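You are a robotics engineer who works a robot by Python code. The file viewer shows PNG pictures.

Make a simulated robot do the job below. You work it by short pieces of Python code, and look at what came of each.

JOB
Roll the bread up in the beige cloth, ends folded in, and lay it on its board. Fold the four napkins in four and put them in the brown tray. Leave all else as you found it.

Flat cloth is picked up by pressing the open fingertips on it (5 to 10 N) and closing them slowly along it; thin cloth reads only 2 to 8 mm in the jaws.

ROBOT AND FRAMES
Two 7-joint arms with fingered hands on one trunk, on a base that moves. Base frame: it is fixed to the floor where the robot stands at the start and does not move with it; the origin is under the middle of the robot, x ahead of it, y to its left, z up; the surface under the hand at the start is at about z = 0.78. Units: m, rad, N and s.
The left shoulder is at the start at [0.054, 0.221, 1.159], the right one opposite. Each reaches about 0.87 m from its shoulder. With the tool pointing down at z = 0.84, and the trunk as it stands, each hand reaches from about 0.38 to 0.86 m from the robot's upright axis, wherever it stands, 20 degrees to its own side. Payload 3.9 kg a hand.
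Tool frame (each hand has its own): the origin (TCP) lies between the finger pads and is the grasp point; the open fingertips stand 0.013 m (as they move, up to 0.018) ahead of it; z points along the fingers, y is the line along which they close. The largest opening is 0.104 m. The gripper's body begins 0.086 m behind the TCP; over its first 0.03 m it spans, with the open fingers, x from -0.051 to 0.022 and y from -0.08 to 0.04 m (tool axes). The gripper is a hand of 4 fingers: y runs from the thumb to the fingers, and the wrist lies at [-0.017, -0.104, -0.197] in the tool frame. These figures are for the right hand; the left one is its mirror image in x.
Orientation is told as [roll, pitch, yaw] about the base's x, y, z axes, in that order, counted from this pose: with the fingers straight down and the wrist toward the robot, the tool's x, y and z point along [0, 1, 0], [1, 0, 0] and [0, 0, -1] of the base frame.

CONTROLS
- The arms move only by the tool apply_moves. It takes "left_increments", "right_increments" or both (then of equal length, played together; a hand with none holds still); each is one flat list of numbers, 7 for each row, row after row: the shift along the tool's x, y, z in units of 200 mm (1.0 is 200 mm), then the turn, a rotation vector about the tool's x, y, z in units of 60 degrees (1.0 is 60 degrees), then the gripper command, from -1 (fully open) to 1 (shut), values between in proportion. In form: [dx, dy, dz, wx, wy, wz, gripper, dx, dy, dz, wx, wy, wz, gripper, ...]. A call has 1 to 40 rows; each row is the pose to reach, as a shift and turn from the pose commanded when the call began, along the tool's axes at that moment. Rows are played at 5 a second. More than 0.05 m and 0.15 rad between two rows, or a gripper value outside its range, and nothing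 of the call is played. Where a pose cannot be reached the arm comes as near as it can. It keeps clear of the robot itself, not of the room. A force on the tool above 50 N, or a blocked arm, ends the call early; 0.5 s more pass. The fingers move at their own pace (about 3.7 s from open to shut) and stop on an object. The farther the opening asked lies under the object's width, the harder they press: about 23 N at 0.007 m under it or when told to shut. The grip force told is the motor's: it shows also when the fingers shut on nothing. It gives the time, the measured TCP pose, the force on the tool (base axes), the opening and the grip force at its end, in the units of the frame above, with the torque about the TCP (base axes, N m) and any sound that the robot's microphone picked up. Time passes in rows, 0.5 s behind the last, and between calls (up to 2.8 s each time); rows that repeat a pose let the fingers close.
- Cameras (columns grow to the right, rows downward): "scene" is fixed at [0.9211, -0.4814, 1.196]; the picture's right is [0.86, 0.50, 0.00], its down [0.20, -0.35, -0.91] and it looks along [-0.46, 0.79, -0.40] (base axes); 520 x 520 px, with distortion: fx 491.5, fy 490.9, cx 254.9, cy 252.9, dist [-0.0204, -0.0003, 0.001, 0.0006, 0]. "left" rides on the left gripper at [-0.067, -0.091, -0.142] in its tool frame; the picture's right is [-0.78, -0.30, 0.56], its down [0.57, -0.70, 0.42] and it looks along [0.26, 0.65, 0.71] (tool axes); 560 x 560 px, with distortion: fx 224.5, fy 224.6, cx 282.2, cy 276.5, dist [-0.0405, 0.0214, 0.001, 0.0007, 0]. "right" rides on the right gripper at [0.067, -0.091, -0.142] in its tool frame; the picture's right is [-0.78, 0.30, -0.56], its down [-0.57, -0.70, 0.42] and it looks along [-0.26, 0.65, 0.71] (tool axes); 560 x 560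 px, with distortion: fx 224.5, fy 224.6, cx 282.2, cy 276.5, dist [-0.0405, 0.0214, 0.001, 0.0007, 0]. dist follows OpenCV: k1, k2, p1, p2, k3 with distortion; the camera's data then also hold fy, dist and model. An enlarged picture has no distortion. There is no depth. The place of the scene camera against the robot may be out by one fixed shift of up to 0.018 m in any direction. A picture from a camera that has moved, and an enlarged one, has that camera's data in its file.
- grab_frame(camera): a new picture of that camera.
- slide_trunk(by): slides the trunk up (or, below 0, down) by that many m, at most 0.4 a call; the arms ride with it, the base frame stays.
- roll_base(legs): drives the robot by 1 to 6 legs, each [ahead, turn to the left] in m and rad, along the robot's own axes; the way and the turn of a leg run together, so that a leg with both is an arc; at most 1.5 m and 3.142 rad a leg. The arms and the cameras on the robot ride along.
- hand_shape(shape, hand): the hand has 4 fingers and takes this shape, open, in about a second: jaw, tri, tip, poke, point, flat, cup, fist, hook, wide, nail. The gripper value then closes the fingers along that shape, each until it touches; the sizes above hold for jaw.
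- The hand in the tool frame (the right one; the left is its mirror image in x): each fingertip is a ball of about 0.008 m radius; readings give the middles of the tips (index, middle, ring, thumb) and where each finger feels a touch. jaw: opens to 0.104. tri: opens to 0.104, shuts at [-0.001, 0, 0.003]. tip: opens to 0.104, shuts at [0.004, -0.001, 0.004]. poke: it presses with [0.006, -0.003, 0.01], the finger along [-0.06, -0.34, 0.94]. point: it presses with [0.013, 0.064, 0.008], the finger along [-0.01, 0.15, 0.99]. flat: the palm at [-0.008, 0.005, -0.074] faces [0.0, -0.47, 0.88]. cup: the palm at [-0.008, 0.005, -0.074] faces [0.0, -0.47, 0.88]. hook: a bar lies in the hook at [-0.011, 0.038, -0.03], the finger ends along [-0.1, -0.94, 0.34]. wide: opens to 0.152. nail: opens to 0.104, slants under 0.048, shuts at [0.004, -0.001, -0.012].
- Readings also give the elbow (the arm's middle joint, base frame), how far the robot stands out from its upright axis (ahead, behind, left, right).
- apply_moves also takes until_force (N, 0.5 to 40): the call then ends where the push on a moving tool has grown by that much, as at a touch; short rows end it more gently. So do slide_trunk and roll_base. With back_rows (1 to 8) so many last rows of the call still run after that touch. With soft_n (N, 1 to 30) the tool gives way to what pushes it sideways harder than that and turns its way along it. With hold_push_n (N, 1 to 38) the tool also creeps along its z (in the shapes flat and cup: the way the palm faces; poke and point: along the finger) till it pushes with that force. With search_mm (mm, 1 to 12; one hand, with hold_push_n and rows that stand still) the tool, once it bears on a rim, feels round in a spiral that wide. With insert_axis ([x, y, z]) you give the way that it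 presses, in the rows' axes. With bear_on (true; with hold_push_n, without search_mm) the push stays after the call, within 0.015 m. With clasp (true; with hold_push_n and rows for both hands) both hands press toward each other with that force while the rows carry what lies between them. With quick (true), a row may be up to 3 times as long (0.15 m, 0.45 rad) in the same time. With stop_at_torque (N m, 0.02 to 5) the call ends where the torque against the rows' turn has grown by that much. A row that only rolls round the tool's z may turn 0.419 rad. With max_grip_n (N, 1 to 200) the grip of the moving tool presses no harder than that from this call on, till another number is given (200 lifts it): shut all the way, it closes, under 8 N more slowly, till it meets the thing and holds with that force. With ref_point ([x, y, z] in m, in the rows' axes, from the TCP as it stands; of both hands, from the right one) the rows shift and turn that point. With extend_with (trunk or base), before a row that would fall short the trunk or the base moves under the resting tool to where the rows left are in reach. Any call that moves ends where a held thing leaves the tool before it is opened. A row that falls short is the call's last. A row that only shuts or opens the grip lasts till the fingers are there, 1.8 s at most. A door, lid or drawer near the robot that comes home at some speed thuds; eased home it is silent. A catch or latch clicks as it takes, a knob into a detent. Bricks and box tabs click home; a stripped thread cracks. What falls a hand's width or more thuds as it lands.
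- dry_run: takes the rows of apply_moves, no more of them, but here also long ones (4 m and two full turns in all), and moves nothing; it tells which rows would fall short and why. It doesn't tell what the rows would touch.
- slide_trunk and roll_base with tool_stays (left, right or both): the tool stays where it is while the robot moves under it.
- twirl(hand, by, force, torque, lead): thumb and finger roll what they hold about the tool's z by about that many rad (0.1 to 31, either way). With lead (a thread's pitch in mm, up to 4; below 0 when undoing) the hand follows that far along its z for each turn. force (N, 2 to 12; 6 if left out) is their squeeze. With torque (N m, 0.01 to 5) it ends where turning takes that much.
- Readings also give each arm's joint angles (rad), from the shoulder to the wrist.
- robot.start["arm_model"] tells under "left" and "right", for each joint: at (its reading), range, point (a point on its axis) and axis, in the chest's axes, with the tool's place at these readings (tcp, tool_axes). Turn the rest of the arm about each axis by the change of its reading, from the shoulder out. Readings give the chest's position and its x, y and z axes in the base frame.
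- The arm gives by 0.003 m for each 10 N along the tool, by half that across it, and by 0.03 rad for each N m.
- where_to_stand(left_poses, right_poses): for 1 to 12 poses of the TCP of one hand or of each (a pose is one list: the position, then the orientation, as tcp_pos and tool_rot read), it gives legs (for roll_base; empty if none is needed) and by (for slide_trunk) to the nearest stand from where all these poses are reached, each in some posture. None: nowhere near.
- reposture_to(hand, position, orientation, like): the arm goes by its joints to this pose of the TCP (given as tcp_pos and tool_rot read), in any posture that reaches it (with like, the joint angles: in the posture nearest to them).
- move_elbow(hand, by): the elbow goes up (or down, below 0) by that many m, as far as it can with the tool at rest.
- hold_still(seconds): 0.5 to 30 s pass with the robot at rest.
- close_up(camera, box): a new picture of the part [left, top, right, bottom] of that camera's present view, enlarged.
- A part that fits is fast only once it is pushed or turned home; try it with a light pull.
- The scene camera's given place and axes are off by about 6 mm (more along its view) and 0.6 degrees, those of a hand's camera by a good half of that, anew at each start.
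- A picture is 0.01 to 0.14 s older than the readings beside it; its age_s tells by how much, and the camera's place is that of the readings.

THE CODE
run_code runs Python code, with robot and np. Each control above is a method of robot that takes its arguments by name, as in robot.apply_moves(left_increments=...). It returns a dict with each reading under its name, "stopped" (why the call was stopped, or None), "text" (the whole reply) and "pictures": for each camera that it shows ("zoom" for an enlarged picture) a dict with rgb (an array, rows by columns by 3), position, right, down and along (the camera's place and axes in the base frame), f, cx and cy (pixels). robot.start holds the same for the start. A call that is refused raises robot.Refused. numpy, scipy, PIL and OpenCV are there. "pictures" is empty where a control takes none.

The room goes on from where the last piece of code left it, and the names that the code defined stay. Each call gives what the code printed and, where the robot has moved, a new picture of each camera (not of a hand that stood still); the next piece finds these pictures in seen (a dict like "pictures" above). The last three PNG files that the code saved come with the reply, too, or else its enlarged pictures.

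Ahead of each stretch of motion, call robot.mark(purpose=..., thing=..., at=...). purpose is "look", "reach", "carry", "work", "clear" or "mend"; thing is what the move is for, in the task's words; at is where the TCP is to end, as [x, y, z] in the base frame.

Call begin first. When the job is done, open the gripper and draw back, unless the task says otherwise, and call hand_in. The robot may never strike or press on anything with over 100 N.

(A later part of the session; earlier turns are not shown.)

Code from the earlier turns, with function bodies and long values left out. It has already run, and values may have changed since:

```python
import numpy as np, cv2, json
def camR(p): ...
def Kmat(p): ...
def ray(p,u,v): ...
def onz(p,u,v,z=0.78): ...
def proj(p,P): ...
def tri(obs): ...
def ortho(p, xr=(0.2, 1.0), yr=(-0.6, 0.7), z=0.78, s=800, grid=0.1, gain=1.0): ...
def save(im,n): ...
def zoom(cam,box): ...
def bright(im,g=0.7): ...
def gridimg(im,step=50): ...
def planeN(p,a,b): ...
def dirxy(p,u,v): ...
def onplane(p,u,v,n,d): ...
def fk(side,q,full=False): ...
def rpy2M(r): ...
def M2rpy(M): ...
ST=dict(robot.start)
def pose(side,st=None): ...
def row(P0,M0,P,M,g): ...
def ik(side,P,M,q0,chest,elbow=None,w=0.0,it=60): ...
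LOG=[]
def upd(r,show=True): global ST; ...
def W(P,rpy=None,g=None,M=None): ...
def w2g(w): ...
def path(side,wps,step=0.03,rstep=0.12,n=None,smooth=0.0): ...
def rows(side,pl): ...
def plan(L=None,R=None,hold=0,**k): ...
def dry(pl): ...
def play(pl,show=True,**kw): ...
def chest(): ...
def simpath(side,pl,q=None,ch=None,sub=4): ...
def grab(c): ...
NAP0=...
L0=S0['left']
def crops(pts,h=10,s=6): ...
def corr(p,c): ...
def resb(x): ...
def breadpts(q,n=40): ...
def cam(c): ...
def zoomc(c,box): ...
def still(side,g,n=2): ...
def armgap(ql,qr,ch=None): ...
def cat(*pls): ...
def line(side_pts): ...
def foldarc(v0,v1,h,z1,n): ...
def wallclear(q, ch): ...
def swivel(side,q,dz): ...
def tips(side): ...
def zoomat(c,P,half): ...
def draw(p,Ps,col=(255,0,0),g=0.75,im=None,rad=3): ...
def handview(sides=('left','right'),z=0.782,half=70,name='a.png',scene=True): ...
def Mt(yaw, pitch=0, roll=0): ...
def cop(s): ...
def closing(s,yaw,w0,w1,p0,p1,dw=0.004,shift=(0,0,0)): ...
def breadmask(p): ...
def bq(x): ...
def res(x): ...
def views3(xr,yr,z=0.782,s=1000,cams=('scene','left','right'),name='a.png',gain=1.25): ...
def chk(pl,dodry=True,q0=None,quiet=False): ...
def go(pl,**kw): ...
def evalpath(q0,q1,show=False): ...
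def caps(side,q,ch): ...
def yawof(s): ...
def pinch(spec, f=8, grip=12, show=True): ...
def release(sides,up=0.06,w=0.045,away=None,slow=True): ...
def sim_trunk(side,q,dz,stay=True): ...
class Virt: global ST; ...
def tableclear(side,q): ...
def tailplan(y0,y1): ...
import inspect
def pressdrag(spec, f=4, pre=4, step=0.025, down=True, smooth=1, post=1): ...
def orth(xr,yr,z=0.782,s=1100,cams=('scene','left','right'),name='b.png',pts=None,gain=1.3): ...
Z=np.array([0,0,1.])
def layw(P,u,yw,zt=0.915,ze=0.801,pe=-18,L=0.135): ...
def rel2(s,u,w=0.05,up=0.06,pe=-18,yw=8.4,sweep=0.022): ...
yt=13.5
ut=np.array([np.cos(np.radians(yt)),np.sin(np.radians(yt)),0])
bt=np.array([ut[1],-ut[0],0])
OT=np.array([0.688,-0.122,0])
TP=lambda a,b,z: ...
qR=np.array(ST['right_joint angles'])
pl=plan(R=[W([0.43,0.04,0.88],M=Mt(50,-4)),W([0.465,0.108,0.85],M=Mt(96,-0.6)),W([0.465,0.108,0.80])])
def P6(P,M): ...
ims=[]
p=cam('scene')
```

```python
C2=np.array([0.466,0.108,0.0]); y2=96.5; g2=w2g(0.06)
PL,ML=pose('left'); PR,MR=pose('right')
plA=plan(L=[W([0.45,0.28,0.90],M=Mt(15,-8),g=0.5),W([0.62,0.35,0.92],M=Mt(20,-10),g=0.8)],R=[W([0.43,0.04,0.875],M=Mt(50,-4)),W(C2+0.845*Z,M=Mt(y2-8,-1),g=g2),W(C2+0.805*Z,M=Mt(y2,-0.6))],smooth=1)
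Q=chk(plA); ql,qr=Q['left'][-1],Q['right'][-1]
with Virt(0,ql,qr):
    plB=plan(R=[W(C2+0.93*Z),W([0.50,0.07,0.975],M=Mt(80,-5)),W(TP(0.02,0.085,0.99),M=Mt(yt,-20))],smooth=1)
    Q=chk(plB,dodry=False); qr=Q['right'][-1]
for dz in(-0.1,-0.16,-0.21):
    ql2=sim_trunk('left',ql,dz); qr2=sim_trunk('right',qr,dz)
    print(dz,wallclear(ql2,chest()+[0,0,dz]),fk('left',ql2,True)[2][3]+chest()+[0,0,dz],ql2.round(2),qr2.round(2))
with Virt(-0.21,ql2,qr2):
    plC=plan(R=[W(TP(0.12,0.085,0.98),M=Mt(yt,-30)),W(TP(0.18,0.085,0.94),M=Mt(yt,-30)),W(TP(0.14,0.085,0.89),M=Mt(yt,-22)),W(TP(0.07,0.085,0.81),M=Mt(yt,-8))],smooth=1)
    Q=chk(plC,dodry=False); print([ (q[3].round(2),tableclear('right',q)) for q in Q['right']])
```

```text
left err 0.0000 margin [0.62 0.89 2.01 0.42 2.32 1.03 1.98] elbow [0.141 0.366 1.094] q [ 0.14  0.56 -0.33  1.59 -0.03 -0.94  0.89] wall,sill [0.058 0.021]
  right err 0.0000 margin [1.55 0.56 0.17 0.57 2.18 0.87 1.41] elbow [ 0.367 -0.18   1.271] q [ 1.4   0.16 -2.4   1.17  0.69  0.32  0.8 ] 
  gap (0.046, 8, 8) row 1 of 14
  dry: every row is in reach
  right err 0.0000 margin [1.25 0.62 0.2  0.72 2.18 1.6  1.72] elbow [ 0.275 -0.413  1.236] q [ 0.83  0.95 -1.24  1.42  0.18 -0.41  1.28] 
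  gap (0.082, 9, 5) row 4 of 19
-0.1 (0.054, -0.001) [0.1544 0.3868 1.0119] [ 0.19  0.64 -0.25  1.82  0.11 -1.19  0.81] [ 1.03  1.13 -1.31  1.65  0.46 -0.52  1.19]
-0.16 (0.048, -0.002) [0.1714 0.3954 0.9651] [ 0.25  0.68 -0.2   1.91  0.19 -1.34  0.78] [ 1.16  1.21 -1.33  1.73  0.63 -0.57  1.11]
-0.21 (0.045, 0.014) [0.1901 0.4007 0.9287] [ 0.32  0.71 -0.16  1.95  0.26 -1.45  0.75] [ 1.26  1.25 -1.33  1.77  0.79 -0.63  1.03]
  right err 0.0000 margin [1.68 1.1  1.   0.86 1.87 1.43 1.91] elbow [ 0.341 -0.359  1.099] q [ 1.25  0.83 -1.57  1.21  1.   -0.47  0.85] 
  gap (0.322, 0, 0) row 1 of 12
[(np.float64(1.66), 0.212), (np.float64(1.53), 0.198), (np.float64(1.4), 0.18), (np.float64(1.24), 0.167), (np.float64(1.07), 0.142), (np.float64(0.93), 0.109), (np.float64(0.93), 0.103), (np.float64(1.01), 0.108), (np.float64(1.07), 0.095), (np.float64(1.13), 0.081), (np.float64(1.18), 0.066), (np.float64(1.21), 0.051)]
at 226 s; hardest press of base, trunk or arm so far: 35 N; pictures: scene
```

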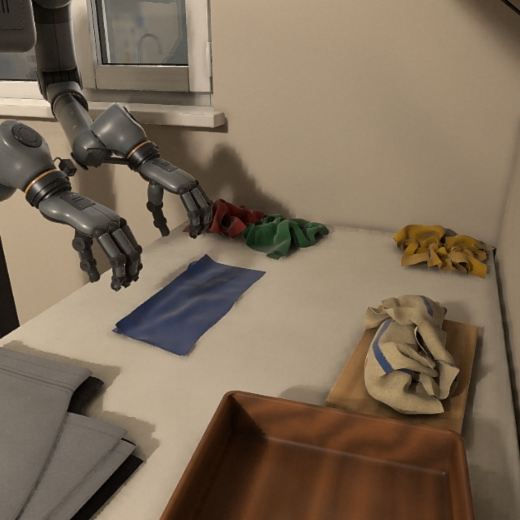

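```python
for (x,y,z,yl,pt,ro) in [(0.62,0.33,0.92,40,-10,0),(0.62,0.33,0.90,50,-10,0),(0.64,0.33,0.88,40,-5,0),(0.62,0.33,0.92,30,-10,20),(0.62,0.33,0.92,30,-10,-20),(0.60,0.30,0.90,45,-5,0)]:
    plA=plan(L=[W([0.46,0.26,0.89],M=Mt(yl*0.6,-8,ro/2),g=0.5),W([x,y,z],M=Mt(yl,pt,ro),g=0.8)],R=[W([0.43,0.04,0.875],M=Mt(50,-4)),W(C2+0.845*Z,M=Mt(y2-8,-1),g=g2),W(C2+0.805*Z,M=Mt(y2,-0.6))],smooth=1)
    Q=chk(plA,dodry=False,quiet=True); ql=Q['left'][-1]
    print((x,y,z,yl,pt,ro),min(Q['gaps']),Q['gaps'][-1],min(wallclear(q,chest())[1] for q in Q['left']),[wallclear(sim_trunk('left',ql,dz),chest()+[0,0,dz])[1] for dz in(-0.05,-0.1,-0.15,-0.21)],ql.round(2))
```

```text
(0.62, 0.33, 0.92, 40, -10, 0) 0.039 0.109 0.051 [0.084, 0.084, 0.092, 0.111] [ 0.21  0.31 -0.27  1.49 -0.37 -1.18  1.13]
(0.62, 0.33, 0.9, 50, -10, 0) 0.037 0.084 0.054 [0.113, 0.114, 0.123, 0.138] [ 0.25  0.22 -0.24  1.35 -0.51 -1.23  1.28]
(0.64, 0.33, 0.88, 40, -5, 0) 0.039 0.106 0.051 [0.092, 0.089, 0.095, 0.111] [ 0.31  0.3  -0.28  1.28 -0.28 -1.12  1.13]
(0.62, 0.33, 0.92, 30, -10, 20) 0.036 0.078 0.05 [0.091, 0.09, 0.096, 0.114] [ 0.31  0.32 -0.38  1.36 -0.46 -1.31  0.95]
(0.62, 0.33, 0.92, 30, -10, -20) 0.046 0.159 0.026 [0.012, -0.0, -0.002, 0.018] [ 0.05  0.51 -0.25  1.63  0.03 -0.77  1.08]
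(0.6, 0.3, 0.9, 45, -5, 0) 0.037 0.079 0.053 [0.111, 0.113, 0.123, 0.138] [ 0.2   0.22 -0.27  1.48 -0.4  -1.28  1.18]
at 226 s; hardest press of base, trunk or arm so far: 35 N; pictures: none, as the robot has not moved
```

```python
print(ST['t'],pose('left')[0],pose('right')[0])
plA=plan(L=[W([0.46,0.26,0.89],M=Mt(23,-8),g=0.5),W([0.63,0.33,0.90],M=Mt(38,-8),g=0.8)],R=[W([0.43,0.04,0.875],M=Mt(50,-4)),W(C2+0.845*Z,M=Mt(y2-8,-1),g=g2),W(C2+0.807*Z,M=Mt(y2,-0.6))],smooth=1)
robot.mark(purpose='reach',thing='blue napkin, middle for the second fold',at=list(C2+0.807*Z))
r=go(plA)
orth((0.25,0.75),(-0.15,0.35))
handview(('right',))
```

```text
225.9 [0.3669 0.1957 0.8604] [ 0.3971 -0.0083  0.8616]
t 229.0 stopped None chest [-0.0006, -0.0004, 1.3379]
  l [0.6292, 0.3307, 0.9007] [ 0.1 -8.1 38.1] F [0.0, 0.1, 0.4] w 0.0118 g 0.0 el [0.1722, 0.3011, 1.076] q [0.241, 0.318, -0.276, 1.405, -0.318, -1.127, 1.108]
  r [0.4659, 0.1079, 0.8079] [-0.3 -0.6 96.4] F [0.3, -0.3, 0.0] w 0.0598 g 0.0 el [0.366, -0.183, 1.271] q [1.403, 0.168, -2.384, 1.18, 0.654, 0.309, 0.815]
  rows 13 wall s 4
at 229 s; hardest press of base, trunk or arm so far: 35 N; pictures: scene, right, left, b.png, a.png
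```

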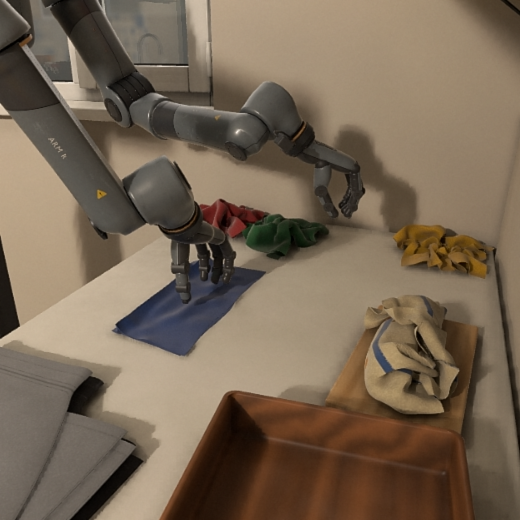

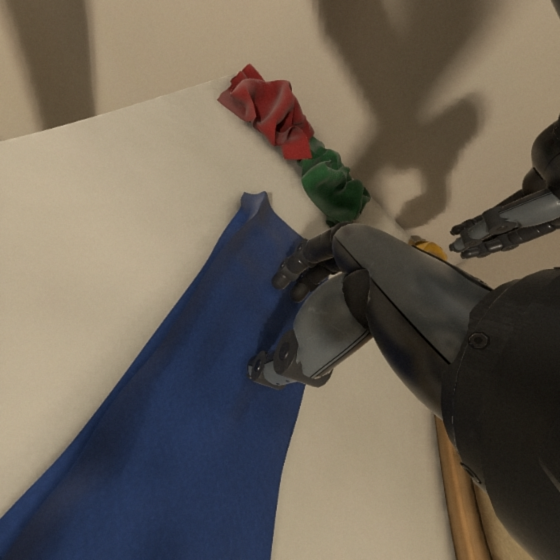

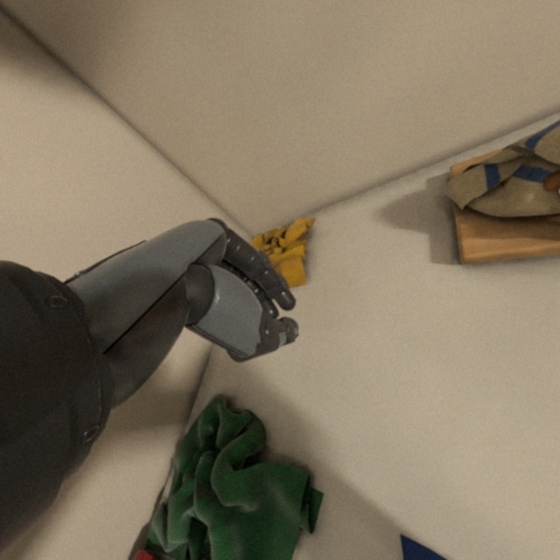

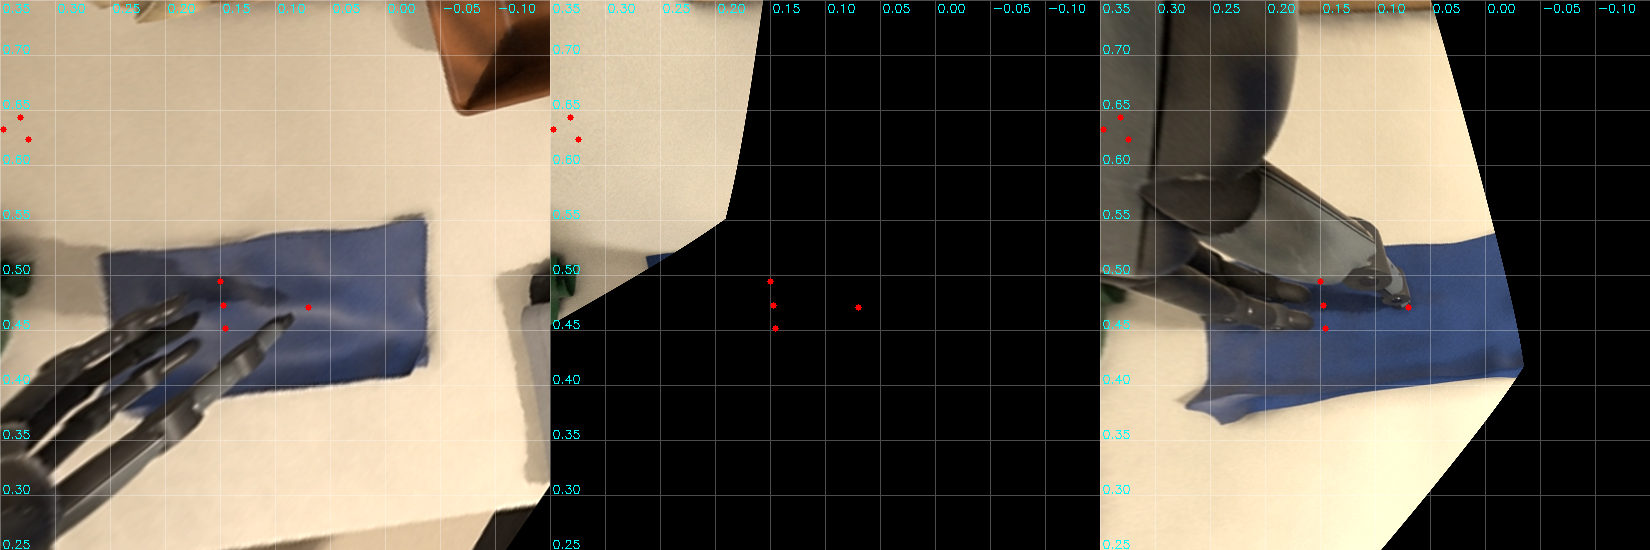

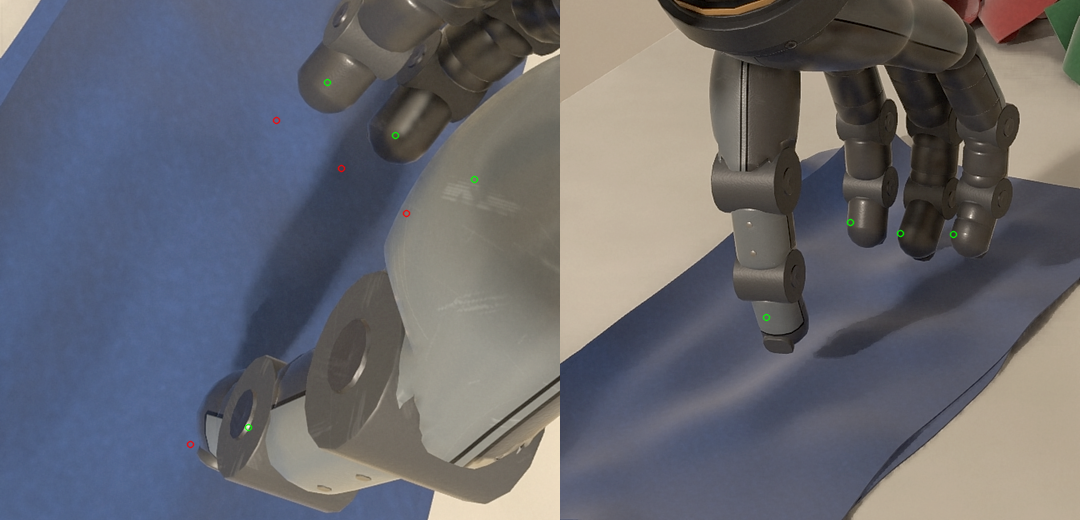

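```python
robot.mark(purpose='work',thing='blue napkin: pinch for the second fold',at=[0.461,0.109,0.794])
r=pinch({'right':dict(off=(-0.005,0.001),yaw=y2,z=0.7965)},f=8,grip=12)
orth((0.25,0.75),(-0.15,0.35),cams=('scene','right'))
handview(('right',))
```

```text
t 233.3 stopped None chest [-0.0009, -0.0002, 1.338]
  l [0.6285, 0.3313, 0.9009] [ 0.1 -8.1 38.1] F [0.0, 0.6, 0.5] w 0.0088 g 0.1 el [0.1722, 0.3011, 1.076] q [0.241, 0.318, -0.278, 1.405, -0.318, -1.127, 1.11]
  r [0.4612, 0.1106, 0.7902] [-0.2 -2.4 96.5] F [0.1, 0.4, 9.4] w 0.0094 g 12.4 el [0.3589, -0.184, 1.2503] q [1.33, 0.148, -2.374, 1.107, 0.651, 0.335, 0.78]
  rows 19 wall s 24
right cop [0.0084 0.0042] [[0.0071, 0.0094, 0.0026], [-0.011, 0.0114, 0.0026], [-0.0298, 0.0082, 0.0005], [0.0005, -0.0054, -0.0004]]
at 233 s; hardest press of base, trunk or arm so far: 35 N; pictures: scene, right, left, b.png, a.png
```

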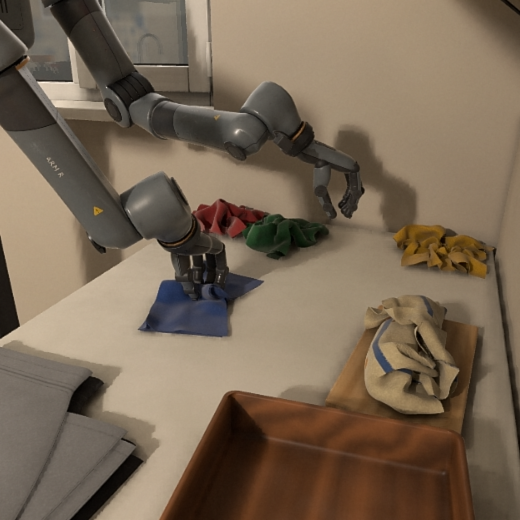

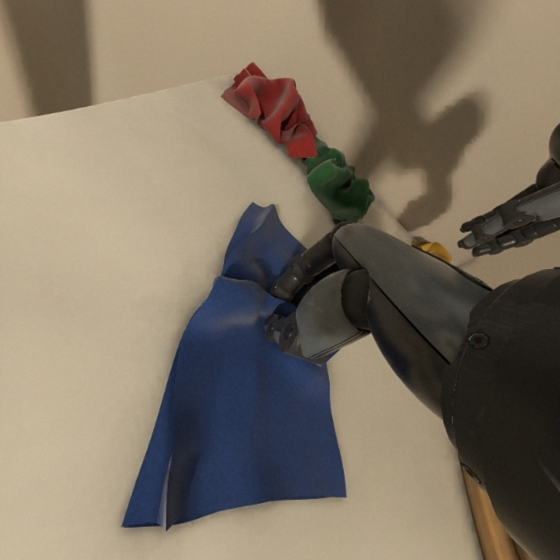

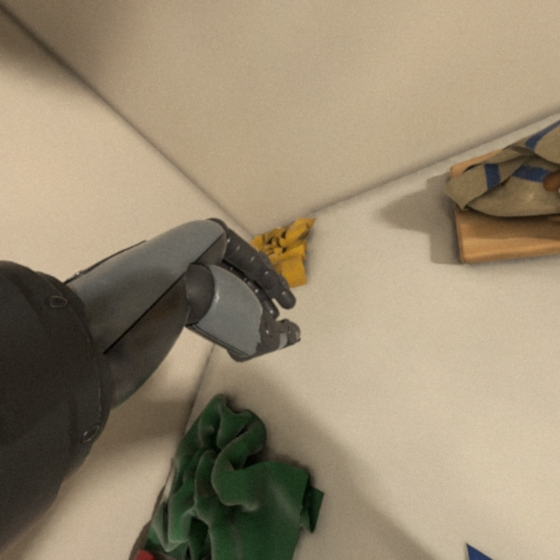

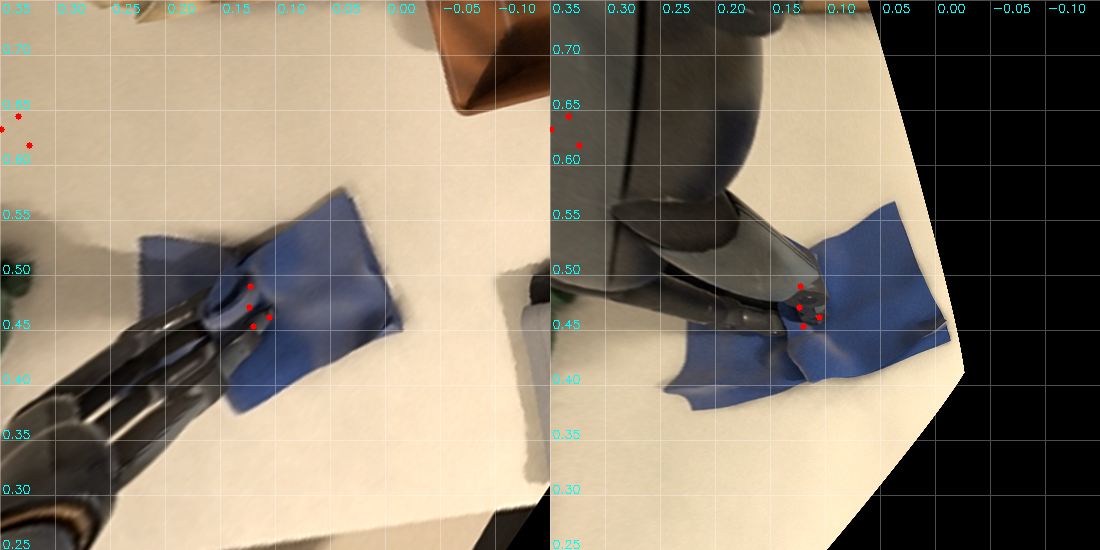

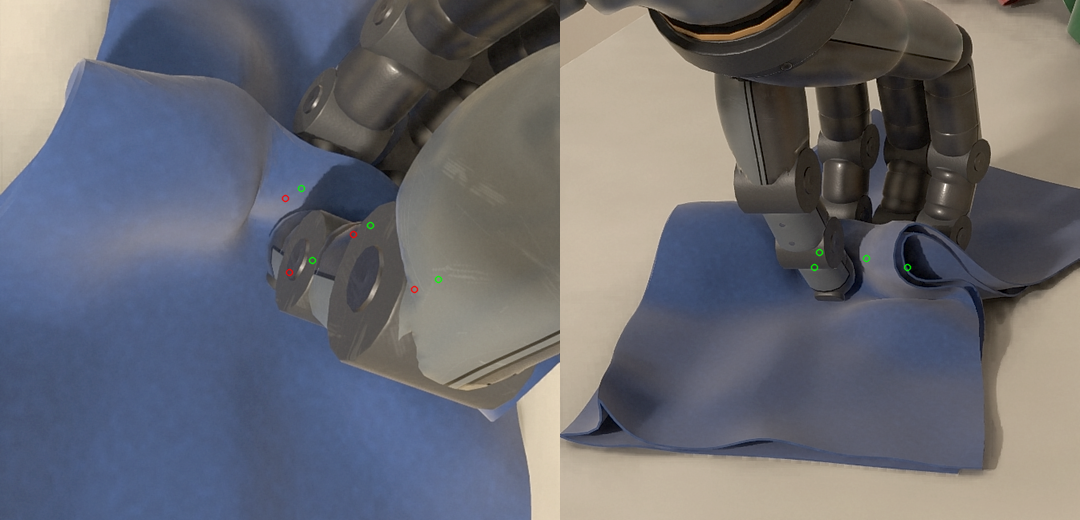

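```python
PR,MR=pose('right')
robot.mark(purpose='carry',thing='blue napkin to the brown tray',at=list(TP(0.07,0.085,0.81)))
pl=plan(R=[W(PR+0.02*Z),W(PR+0.12*Z),W(PR+[0.02,-0.02,0.175],M=Mt(y2-12,-3))],step=0.022,smooth=1)
r=go(pl,max_grip_n=16)
print(ST['right_fingertips'])
C=pose('right')[0]-[0,0,0.07]
save(np.hstack([zoomat('scene',C,70)['rgb'],zoomat('right',C,110)['rgb'][20:540]]),'a.png')
```

```text
t 235.8 stopped None chest [0.0005, 0.0, 1.3378]
  l [0.6297, 0.3311, 0.9003] [ 0.1 -8.1 38.1] F [0.2, 0.4, 0.3] w 0.0088 g 0.1 el [0.172, 0.301, 1.0749] q [0.241, 0.318, -0.278, 1.407, -0.318, -1.129, 1.108]
  r [0.4821, 0.0902, 0.9609] [ 0.2 -3.2 84.6] F [0.0, -0.1, -0.2] w 0.0074 g 16.1 el [0.3761, -0.2611, 1.387] q [1.679, 0.557, -2.215, 1.705, 0.574, 0.098, 1.011]
  rows 9 wall s 15
[[0.0071, 0.0094, 0.0026], [-0.011, 0.0114, 0.0026], [-0.03, 0.0064, -0.0004], [0.0002, -0.0049, 0.0009]]
at 237 s; hardest press of base, trunk or arm so far: 35 N; pictures: scene, right, a.png
```

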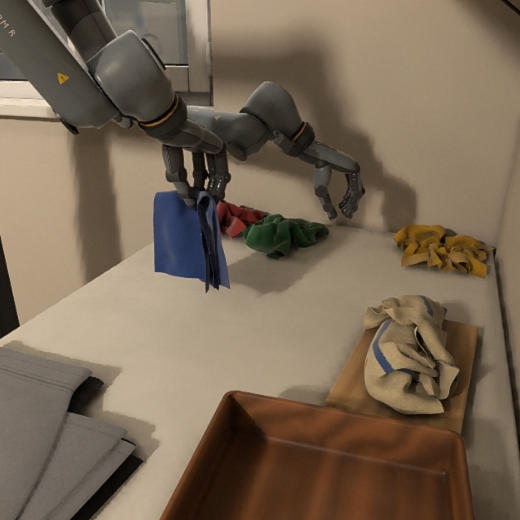

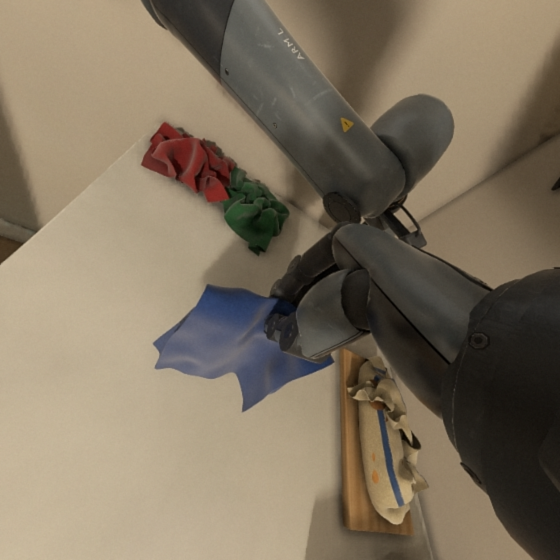

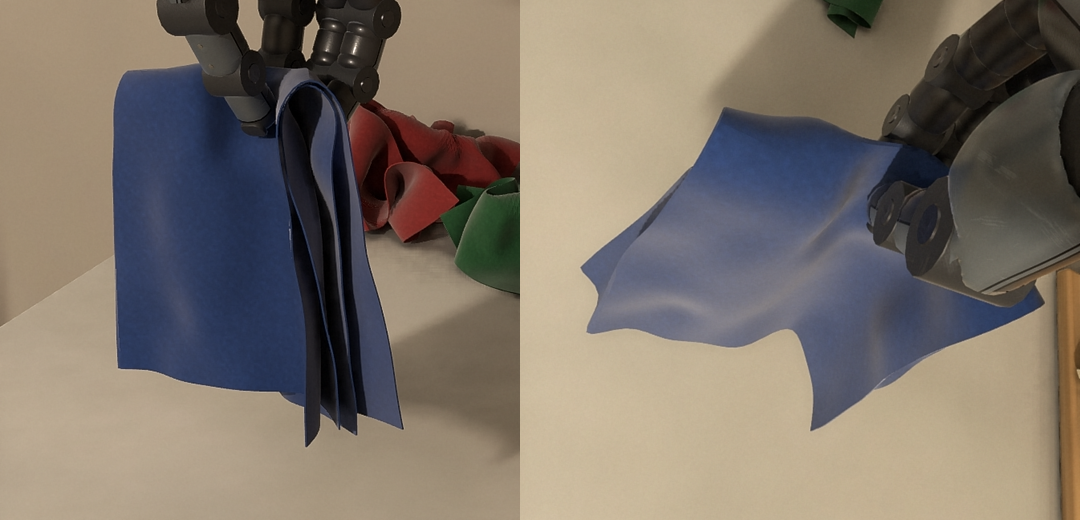

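```python
pl=plan(R=[W([0.56,0.01,0.985],M=Mt(58,-9)),W(TP(0.03,0.085,0.99),M=Mt(yt,-20))],step=0.022,rstep=0.09,smooth=1)
chk(pl)
r=go(pl)
print(ST['right_fingertips'])
ims=[ortho(cam(c),xr=(0.6,1.05),yr=(-0.55,0.0),z=0.83,s=1200,grid=0.05,gain=1.3) for c in('scene','right')]
save(np.hstack(ims),'a.png')
```

```text
right err 0.0000 margin [1.34 1.03 0.4  0.73 2.3  1.64 1.62] elbow [ 0.287 -0.407  1.248] q [ 0.91  0.94 -1.34  1.37  0.16 -0.37  1.38] 
  gap (0.046, 9, 5) row 1 of 18
  dry: every row is in reach
t 241.0 stopped None chest [0.0007, -0.0002, 1.337]
  l [0.6297, 0.3309, 0.9003] [ 0.2 -8.1 38.1] F [0.2, 0.4, 0.4] w 0.0088 g 0.1 el [0.172, 0.301, 1.0749] q [0.241, 0.318, -0.276, 1.408, -0.318, -1.131, 1.108]
  r [0.7374, -0.1983, 0.9915] [ -0.2 -20.   13.7] F [-0.3, -0.3, -0.2] w 0.0071 g 16.0 el [0.2878, -0.4081, 1.2501] q [0.92, 0.944, -1.351, 1.374, 0.164, -0.37, 1.384]
  rows 18 wall s 19
[[0.0071, 0.0094, 0.0026], [-0.0117, 0.0097, 0.0026], [-0.03, 0.0064, -0.0004], [0.0002, -0.0049, 0.0009]]
at 241 s; hardest press of base, trunk or arm so far: 35 N; pictures: scene, right, a.png
```

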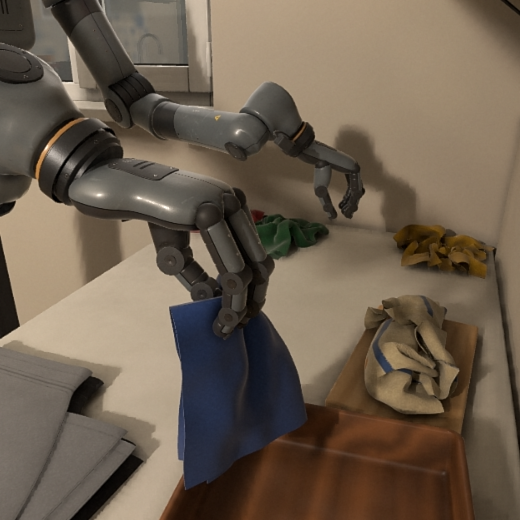

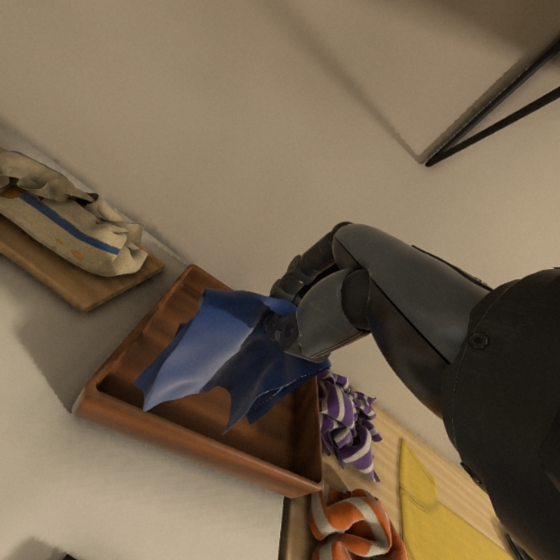

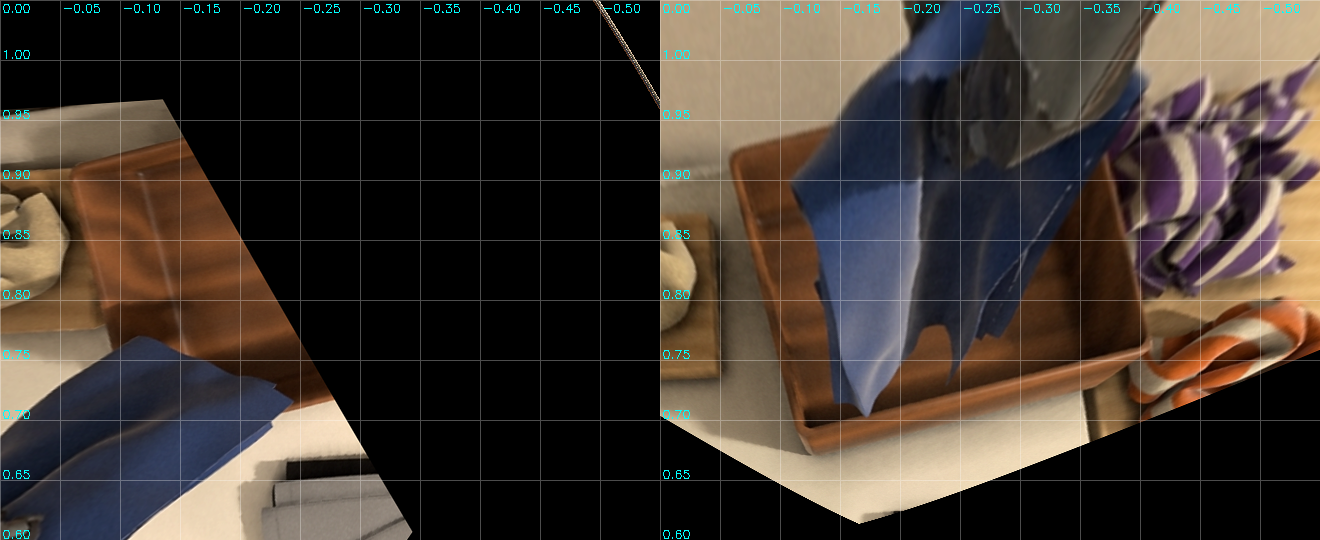

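```python
ql,qr=ST['left_joint angles'],ST['right_joint angles']
print([wallclear(sim_trunk('left',ql,dz),chest()+[0,0,dz]) for dz in(-0.05,-0.1,-0.15,-0.21)])
r=robot.slide_trunk(by=-0.21,tool_stays='both'); upd(r)
print(wallclear(ST['left_joint angles'],chest()),ST['right_fingertips'])
def traylay(b,a0=0.195,ae=0.072,zf=0.787,L=0.128,p0=-32,pe=-8,ze=None,yaw=None):
    yaw=yt if yaw is None else yaw
    ze=zf+0.018 if ze is None else ze
    w=[]
    for th in (0,15,30,45,60,75,90):
        s_,c_=np.sin(np.radians(th)),np.cos(np.radians(th))
        k=0.75*s_+0.25*th/90
        w.append(W(TP(a0+(ae-a0)*k,b,ze+(zf+L+0.004-ze)*(0.75*c_+0.25*(1-th/90))),M=Mt(yaw,p0+(pe-p0)*k)))
    return w
for a0,p0 in((0.195,-32),(0.2,-36),(0.19,-28)):
    pl=plan(R=[W(TP(0.12,0.078,0.985),M=Mt(yt,-26)),W(TP(a0-0.01,0.078,0.96),M=Mt(yt,p0)),W(TP(a0,0.078,0.935),M=Mt(yt,p0))]+traylay(0.078,a0=a0,p0=p0),step=0.018,rstep=0.08)
    Q=chk(pl); print(min(q[3] for q in Q['right']))
C=pose('right')[0]-[0,0,0.07]
save(np.hstack([zoomat('scene',C,115)['rgb'],zoomat('right',C,110)['rgb'][20:540]]),'a.png')
```

```text
[(0.138, 0.083), (0.136, 0.081), (0.135, 0.088), (0.136, 0.107)]
t 246.4 stopped None chest [0.0004, -0.0001, 1.1277]
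  l [0.6301, 0.3313, 0.9006] [ 0.1 -8.  38.3] F [0.4, 0.1, 0.6] w 0.0088 g 0.1 el [0.2271, 0.3141, 0.8968] q [0.433, 0.38, -0.148, 1.778, -0.157, -1.632, 0.85]
  r [0.7371, -0.1973, 0.9929] [ -0.3 -19.8  13.7] F [0.3, -0.3, 0.0] w 0.0071 g 15.8 el [0.2822, -0.433, 1.181] q [1.414, 1.241, -1.51, 1.723, 0.813, -0.562, 1.084]
(0.135, 0.106) [[0.0071, 0.0094, 0.0026], [-0.0117, 0.0097, 0.0026], [-0.03, 0.0064, -0.0004], [0.0002, -0.0049, 0.0009]]
  right err 0.0000 margin [1.56 0.94 0.85 0.62 1.86 1.47 1.9 ] elbow [ 0.348 -0.35   1.111] q [ 1.33  0.81 -1.71  1.2   1.   -0.41  0.95] 
  gap (0.312, 8, 8) row 5 of 22
  dry: every row is in reach
0.6595658252307737
  right err 0.0000 margin [1.56 0.88 0.8  0.54 1.85 1.47 1.83] elbow [ 0.35  -0.348  1.118] q [ 1.36  0.81 -1.77  1.2   1.01 -0.38  0.98] 
  gap (0.311, 8, 8) row 7 of 22
  dry: every row is in reach
0.5721600990682464
  right err 0.0000 margin [1.55 0.94 0.88 0.65 1.84 1.47 1.9 ] elbow [ 0.347 -0.351  1.108] q [ 1.31  0.81 -1.69  1.2   1.   -0.42  0.93] 
  gap (0.312, 8, 8) row 5 of 21
  dry: every row is in reach
0.6835089091226652
at 247 s; hardest press of base, trunk or arm so far: 35 N; pictures: scene, a.png
```

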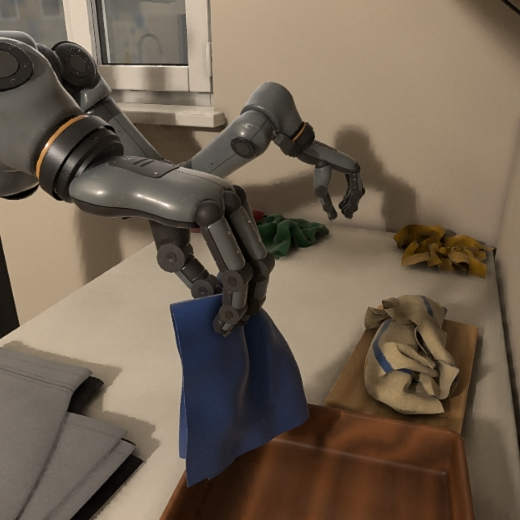

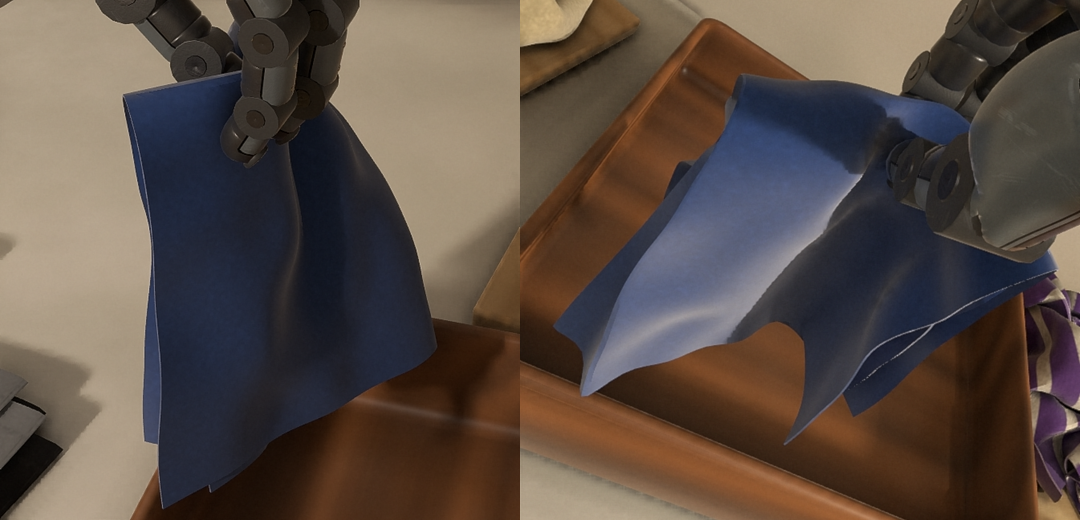

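```python
ps=zoomat('scene',C,115); pr=zoomat('right',C,110); P=pose('right')[0]
for nm,a,b in[('ridge R',(125,95),(536,288)),('far R',(162,508),(333,435)),('near R',(145,440),(265,463)),('far L',(436,350),(35,348))]:
    o=tri([(ps,*a),(pr,*b)]); X=np.array(o[0] if isinstance(o,tuple) else o); d=X-P
    print(nm,o,'a %.3f b %.3f z %.3f'%(d@ut,d@bt,d[2]))
for nm,b,z in[('ridge L',(220,95),0.01),('near L',(63,415),-0.125)]:
    d=onz(pr,*b,P[2]+z)-P; print(nm,'a %.3f b %.3f z %.3f'%(d@ut,d@bt,d[2]))
```

```text
ridge R (array([ 0.7176, -0.243 ,  1.0092]), [array([ 2.1, -0.8]), array([0.8, 2.6])]) a -0.030 b 0.040 z 0.016
far R (array([ 0.7401, -0.265 ,  0.8661]), [array([ 4.2, -1.5]), array([0.8, 3.9])]) a -0.013 b 0.067 z -0.127
near R (array([ 0.7152, -0.2432,  0.8644]), [array([ 3.2, -1. ]), array([0.5, 3.5])]) a -0.032 b 0.040 z -0.128
far L (array([ 0.7481, -0.124 ,  0.8118]), [array([-62.8,  28.8]), array([ 15.5, -75.6])]) a 0.028 b -0.069 z -0.181
ridge L a -0.025 b -0.061 z 0.010
near L a -0.044 b -0.038 z -0.125
at 247 s; hardest press of base, trunk or arm so far: 35 N; pictures: 667_zoom.png, 669_zoom.png
```

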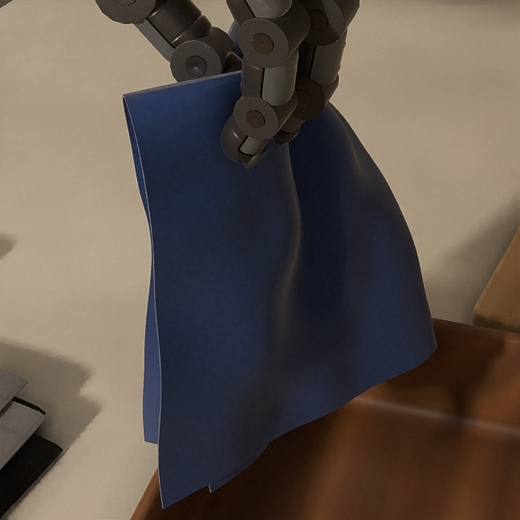

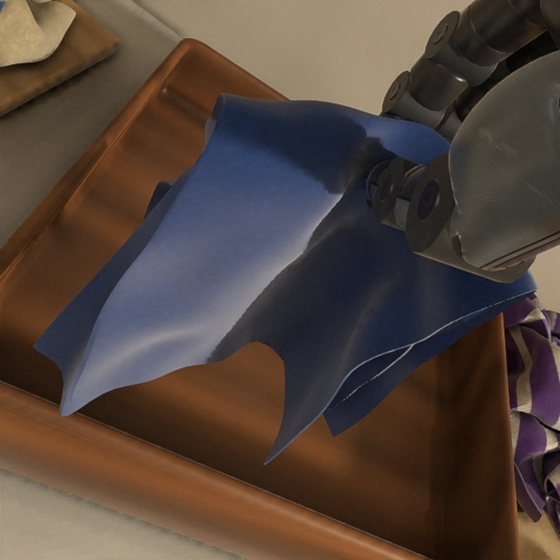

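```python
b1=0.08
tl=traylay(b1,a0=0.197,p0=-32)
pl=plan(R=[W(TP(0.10,b1,0.975),M=Mt(yt,-25)),W(TP(0.145,b1,0.94),M=Mt(yt,-29)),W(TP(0.197,b1,0.928),M=Mt(yt,-32))]+tl[:4],step=0.013,rstep=0.07)
r=go(pl)
C=pose('right')[0]+[0.02,0,-0.05]
save(np.hstack([zoomat('scene',C,115)['rgb'],zoomat('right',C,110)['rgb'][20:540]]),'a.png')
```

```text
t 252.1 stopped None chest [0.0001, -0.0002, 1.1278]
  l [0.6297, 0.331, 0.9002] [ 0.1 -8.  38.3] F [0.4, 0.4, 0.5] w 0.0088 g 0.1 el [0.2271, 0.3141, 0.8968] q [0.433, 0.38, -0.15, 1.778, -0.157, -1.632, 0.85]
  r [0.8186, -0.1738, 0.8786] [  0.  -16.3  13.2] F [0.7, 0.1, 0.0] w 0.0071 g 16.0 el [0.3529, -0.3419, 1.132] q [1.405, 0.806, -1.71, 1.14, 0.937, -0.351, 1.023]
  rows 22 wall s 31
at 252 s; hardest press of base, trunk or arm so far: 35 N; pictures: scene, right, a.png
```

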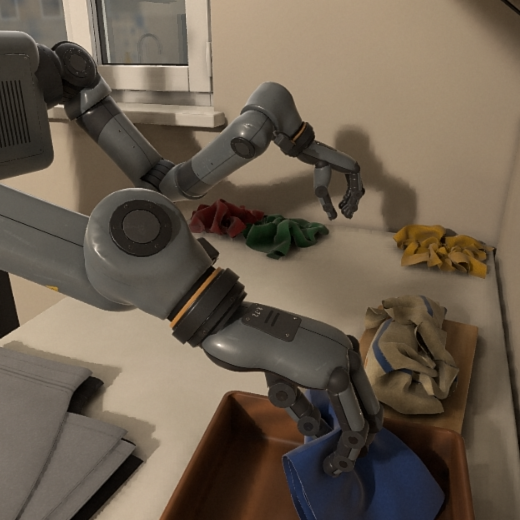

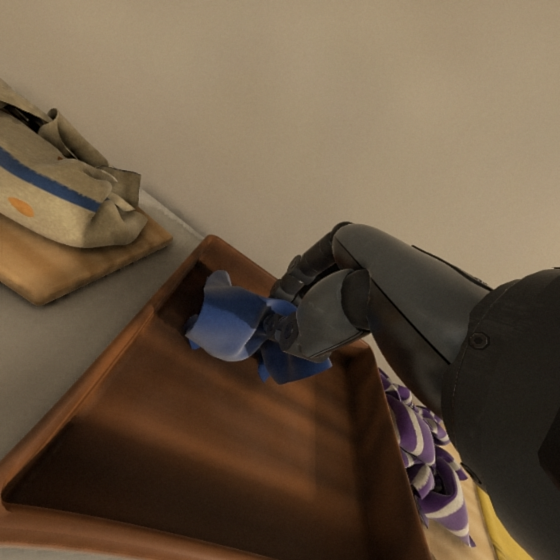

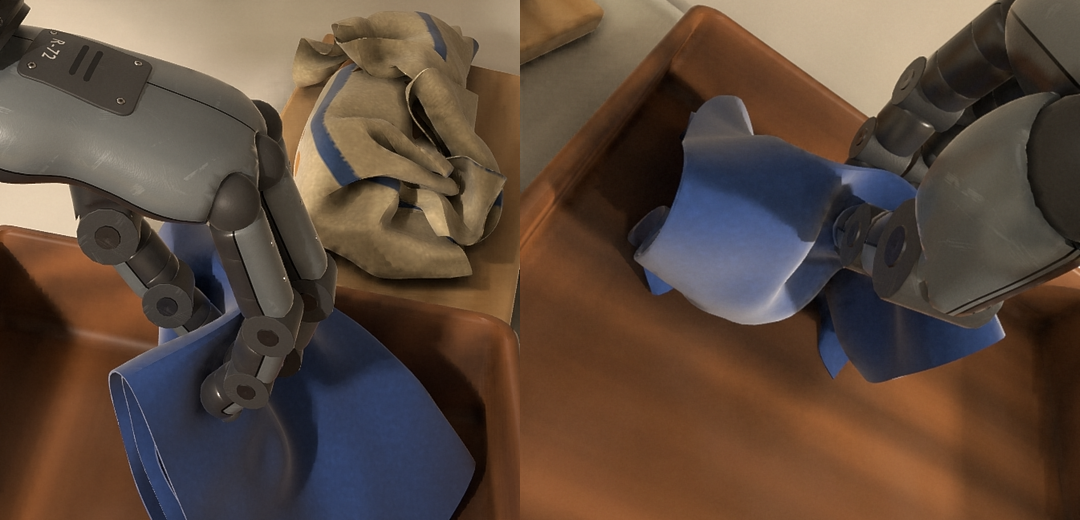

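```python
pz=zoomc('right',[170,250,340,420]); pz2=zoomc('scene',[270,340,450,520])
save(np.hstack([np.clip(pz['rgb']*1.5,0,255).astype(np.uint8)[20:540],np.clip(pz2['rgb']*1.6,0,255).astype(np.uint8)]),'a.png')
def tray_ortho(c,z=0.79,s=1800,gain=1.6,p=None,ar=(-0.03,0.25),br=(-0.03,0.32)):
    p=cam(c) if p is None else p
    A,B_=np.meshgrid(np.arange(ar[1],ar[0],-1/s),np.arange(br[0],br[1],1/s),indexing='ij')
    Pw=OT+A[...,None]*ut+B_[...,None]*bt+z*Z
    uv=proj(p,Pw).astype(np.float32); im=cv2.remap(np.ascontiguousarray(p['rgb']),uv[...,0],uv[...,1],cv2.INTER_CUBIC)
    im=np.clip(im*gain,0,255).astype(np.uint8); ov=im.copy()
    for a in np.arange(0,ar[1],0.05): r_=int((ar[1]-a)*s); cv2.line(ov,(0,r_),(im.shape[1],r_),(255,255,255),1); cv2.putText(ov,'%.2f'%a,(2,r_-2),0,0.4,(0,255,255),1)
    for b in np.arange(0,br[1],0.05): c_=int((b-br[0])*s); cv2.line(ov,(c_,0),(c_,im.shape[0]),(255,255,255),1); cv2.putText(ov,'%.2f'%b,(c_+2,12),0,0.4,(0,255,255),1)
    return cv2.addWeighted(im,0.6,ov,0.4,0)
save(np.hstack([tray_ortho('scene',0.787),tray_ortho('right',0.787)]),'b.png')
```

```text
at 252 s; hardest press of base, trunk or arm so far: 35 N; pictures: a.png, b.png
```

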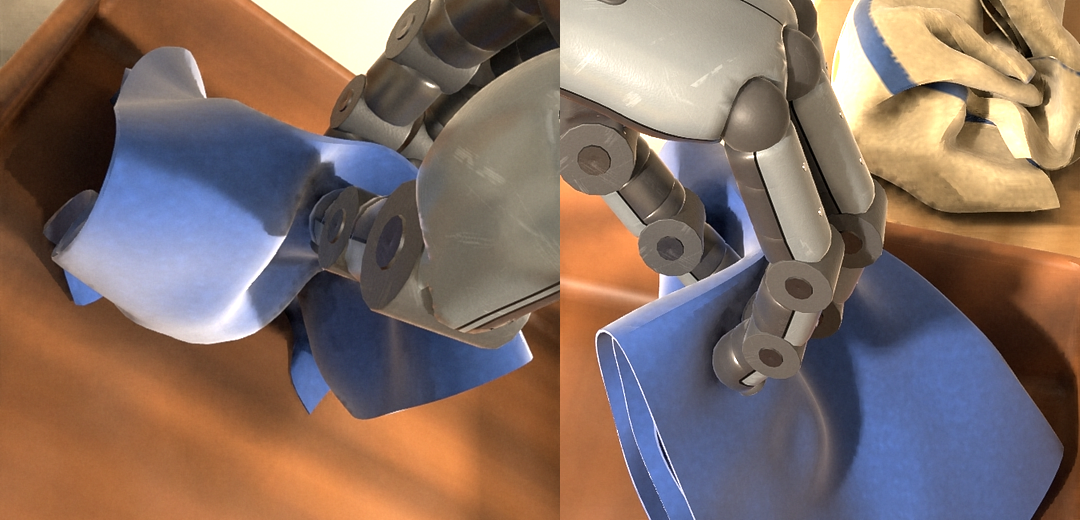

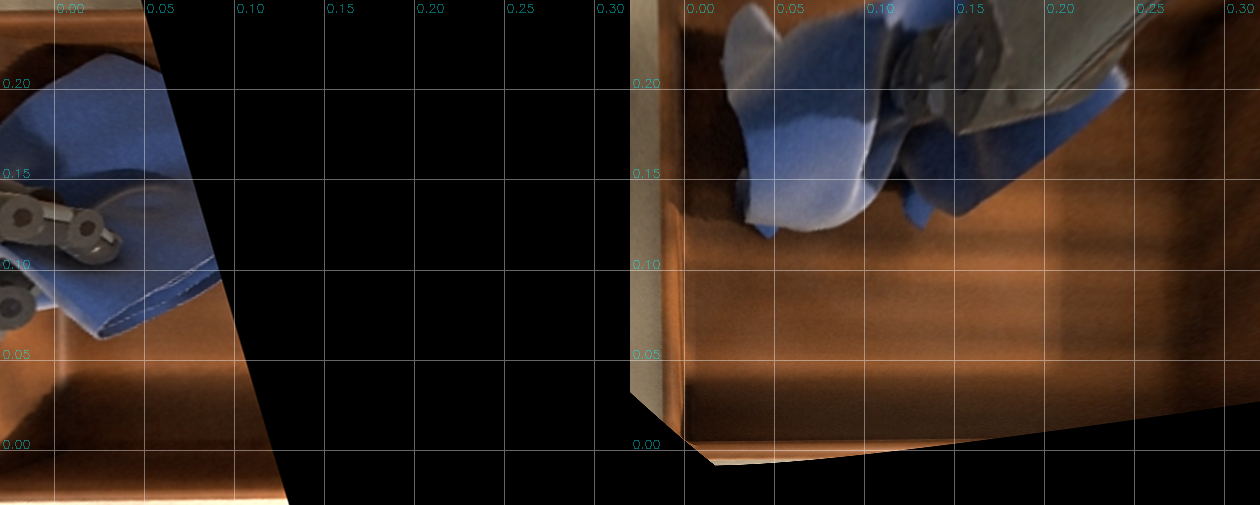

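```python
def awaylay(b,ae=0.152,ze=0.806,pe=-18,yaw=None,p0=-6):
    yaw=yt if yaw is None else yaw
    pts=[(-0.035,0.94,p0),(0.03,0.928,p0),(0.08,0.90,p0+(pe-p0)*0.4),(0.12,0.862,p0+(pe-p0)*0.8),(ae-0.008,ze+0.02,pe),(ae,ze,pe)]
    return [W(TP(a,b,z),M=Mt(yaw,p)) for a,z,p in pts]
for b in(0.08,0.21):
  for pe in(-10,-15,-20,-28):
    pl=plan(R=[W(TP(0.12,b,0.95),M=Mt(yt,-14)),W(TP(0.07,b,0.985),M=Mt(yt,-8)),W(TP(-0.03,b,0.985),M=Mt(yt,-6))]+awaylay(b,pe=pe),step=0.025,rstep=0.08)
    Q=chk(pl,quiet=True,dodry=False); q=Q['right'][-1]
    print(b,pe,'q4 %.2f'%q[3],np.round(fk('right',q)[0]+chest()-pl['right'][-1][0],4),dry(pl)[:90])
```

```text
0.08 -10 q4 0.22 [-0.0214  0.0011 -0.0146] right hand would fall short: row 21 (row 21: the arm is stretched; short by 0.02 m and 0.0
0.08 -15 q4 0.37 [-0.001  -0.      0.0003] right hand would fall short: row 21 (row 21: the arm is stretched; short by 0.003 m and 0.
0.08 -20 q4 0.63 [-0.  0.  0.] every row is in reach
0.08 -28 q4 0.59 [-0.  0.  0.] every row is in reach
0.21 -10 q4 0.49 [-0.0769  0.032  -0.0455] right hand would fall short: row 21, 22, 23, 24 (row 21: the arm is stretched; short by 0.
0.21 -15 q4 0.45 [-0.0625  0.0355 -0.041 ] right hand would fall short: row 22, 23, 24 (row 22: the arm is stretched; short by 0.024 
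0.21 -20 q4 0.56 [-0.0538  0.0427 -0.0359] right hand would fall short: row 22, 23, 24 (row 22: the arm is stretched; short by 0.01 m
0.21 -28 q4 0.32 [-0.0221  0.0272  0.0005] right hand would fall short: row 23, 24 (row 23: the arm is stretched; short by 0.017 m an
at 252 s; hardest press of base, trunk or arm so far: 35 N; pictures: scene
```

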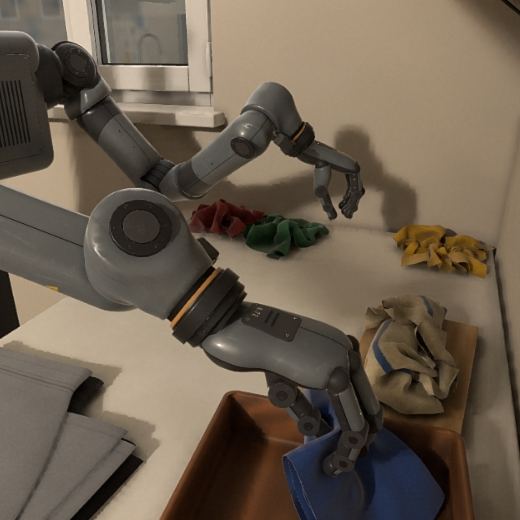

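```python
robot.mark(purpose='mend',thing='blue napkin: corners tucked under, lay it anew',at=list(TP(0.152,b1,0.806)))
aw=awaylay(b1,pe=-20)
pl=plan(R=[W(TP(0.125,b1,0.95),M=Mt(yt,-12)),W(TP(0.07,b1,0.988),M=Mt(yt,-6)),W(TP(-0.035,b1,0.985),M=Mt(yt,-4)),W(TP(-0.04,b1,0.945),M=Mt(yt,-4))]+aw[:2],step=0.018,rstep=0.07,smooth=1)
r=go(pl)
C=pose('right')[0]+[-0.01,0,-0.06]
save(np.hstack([zoomat('scene',C,115)['rgb'],zoomat('right',C,130)['rgb'][20:540]]),'a.png')
```

```text
t 256.8 stopped None chest [-0.0002, -0.0003, 1.1284]
  l [0.6294, 0.3311, 0.9004] [ 0.1 -8.1 38.3] F [0.2, 0.2, 0.7] w 0.0088 g 0.0 el [0.2271, 0.3141, 0.8968] q [0.431, 0.38, -0.15, 1.778, -0.157, -1.63, 0.85]
  r [0.7357, -0.1922, 0.9289] [-0.2 -5.8 13.5] F [0.2, -0.2, -0.4] w 0.0071 g 16.2 el [0.316, -0.392, 1.205] q [1.609, 1.084, -1.791, 1.564, 1.218, -0.572, 0.888]
  rows 20 wall s 30
at 257 s; hardest press of base, trunk or arm so far: 35 N; pictures: scene, right, a.png
```

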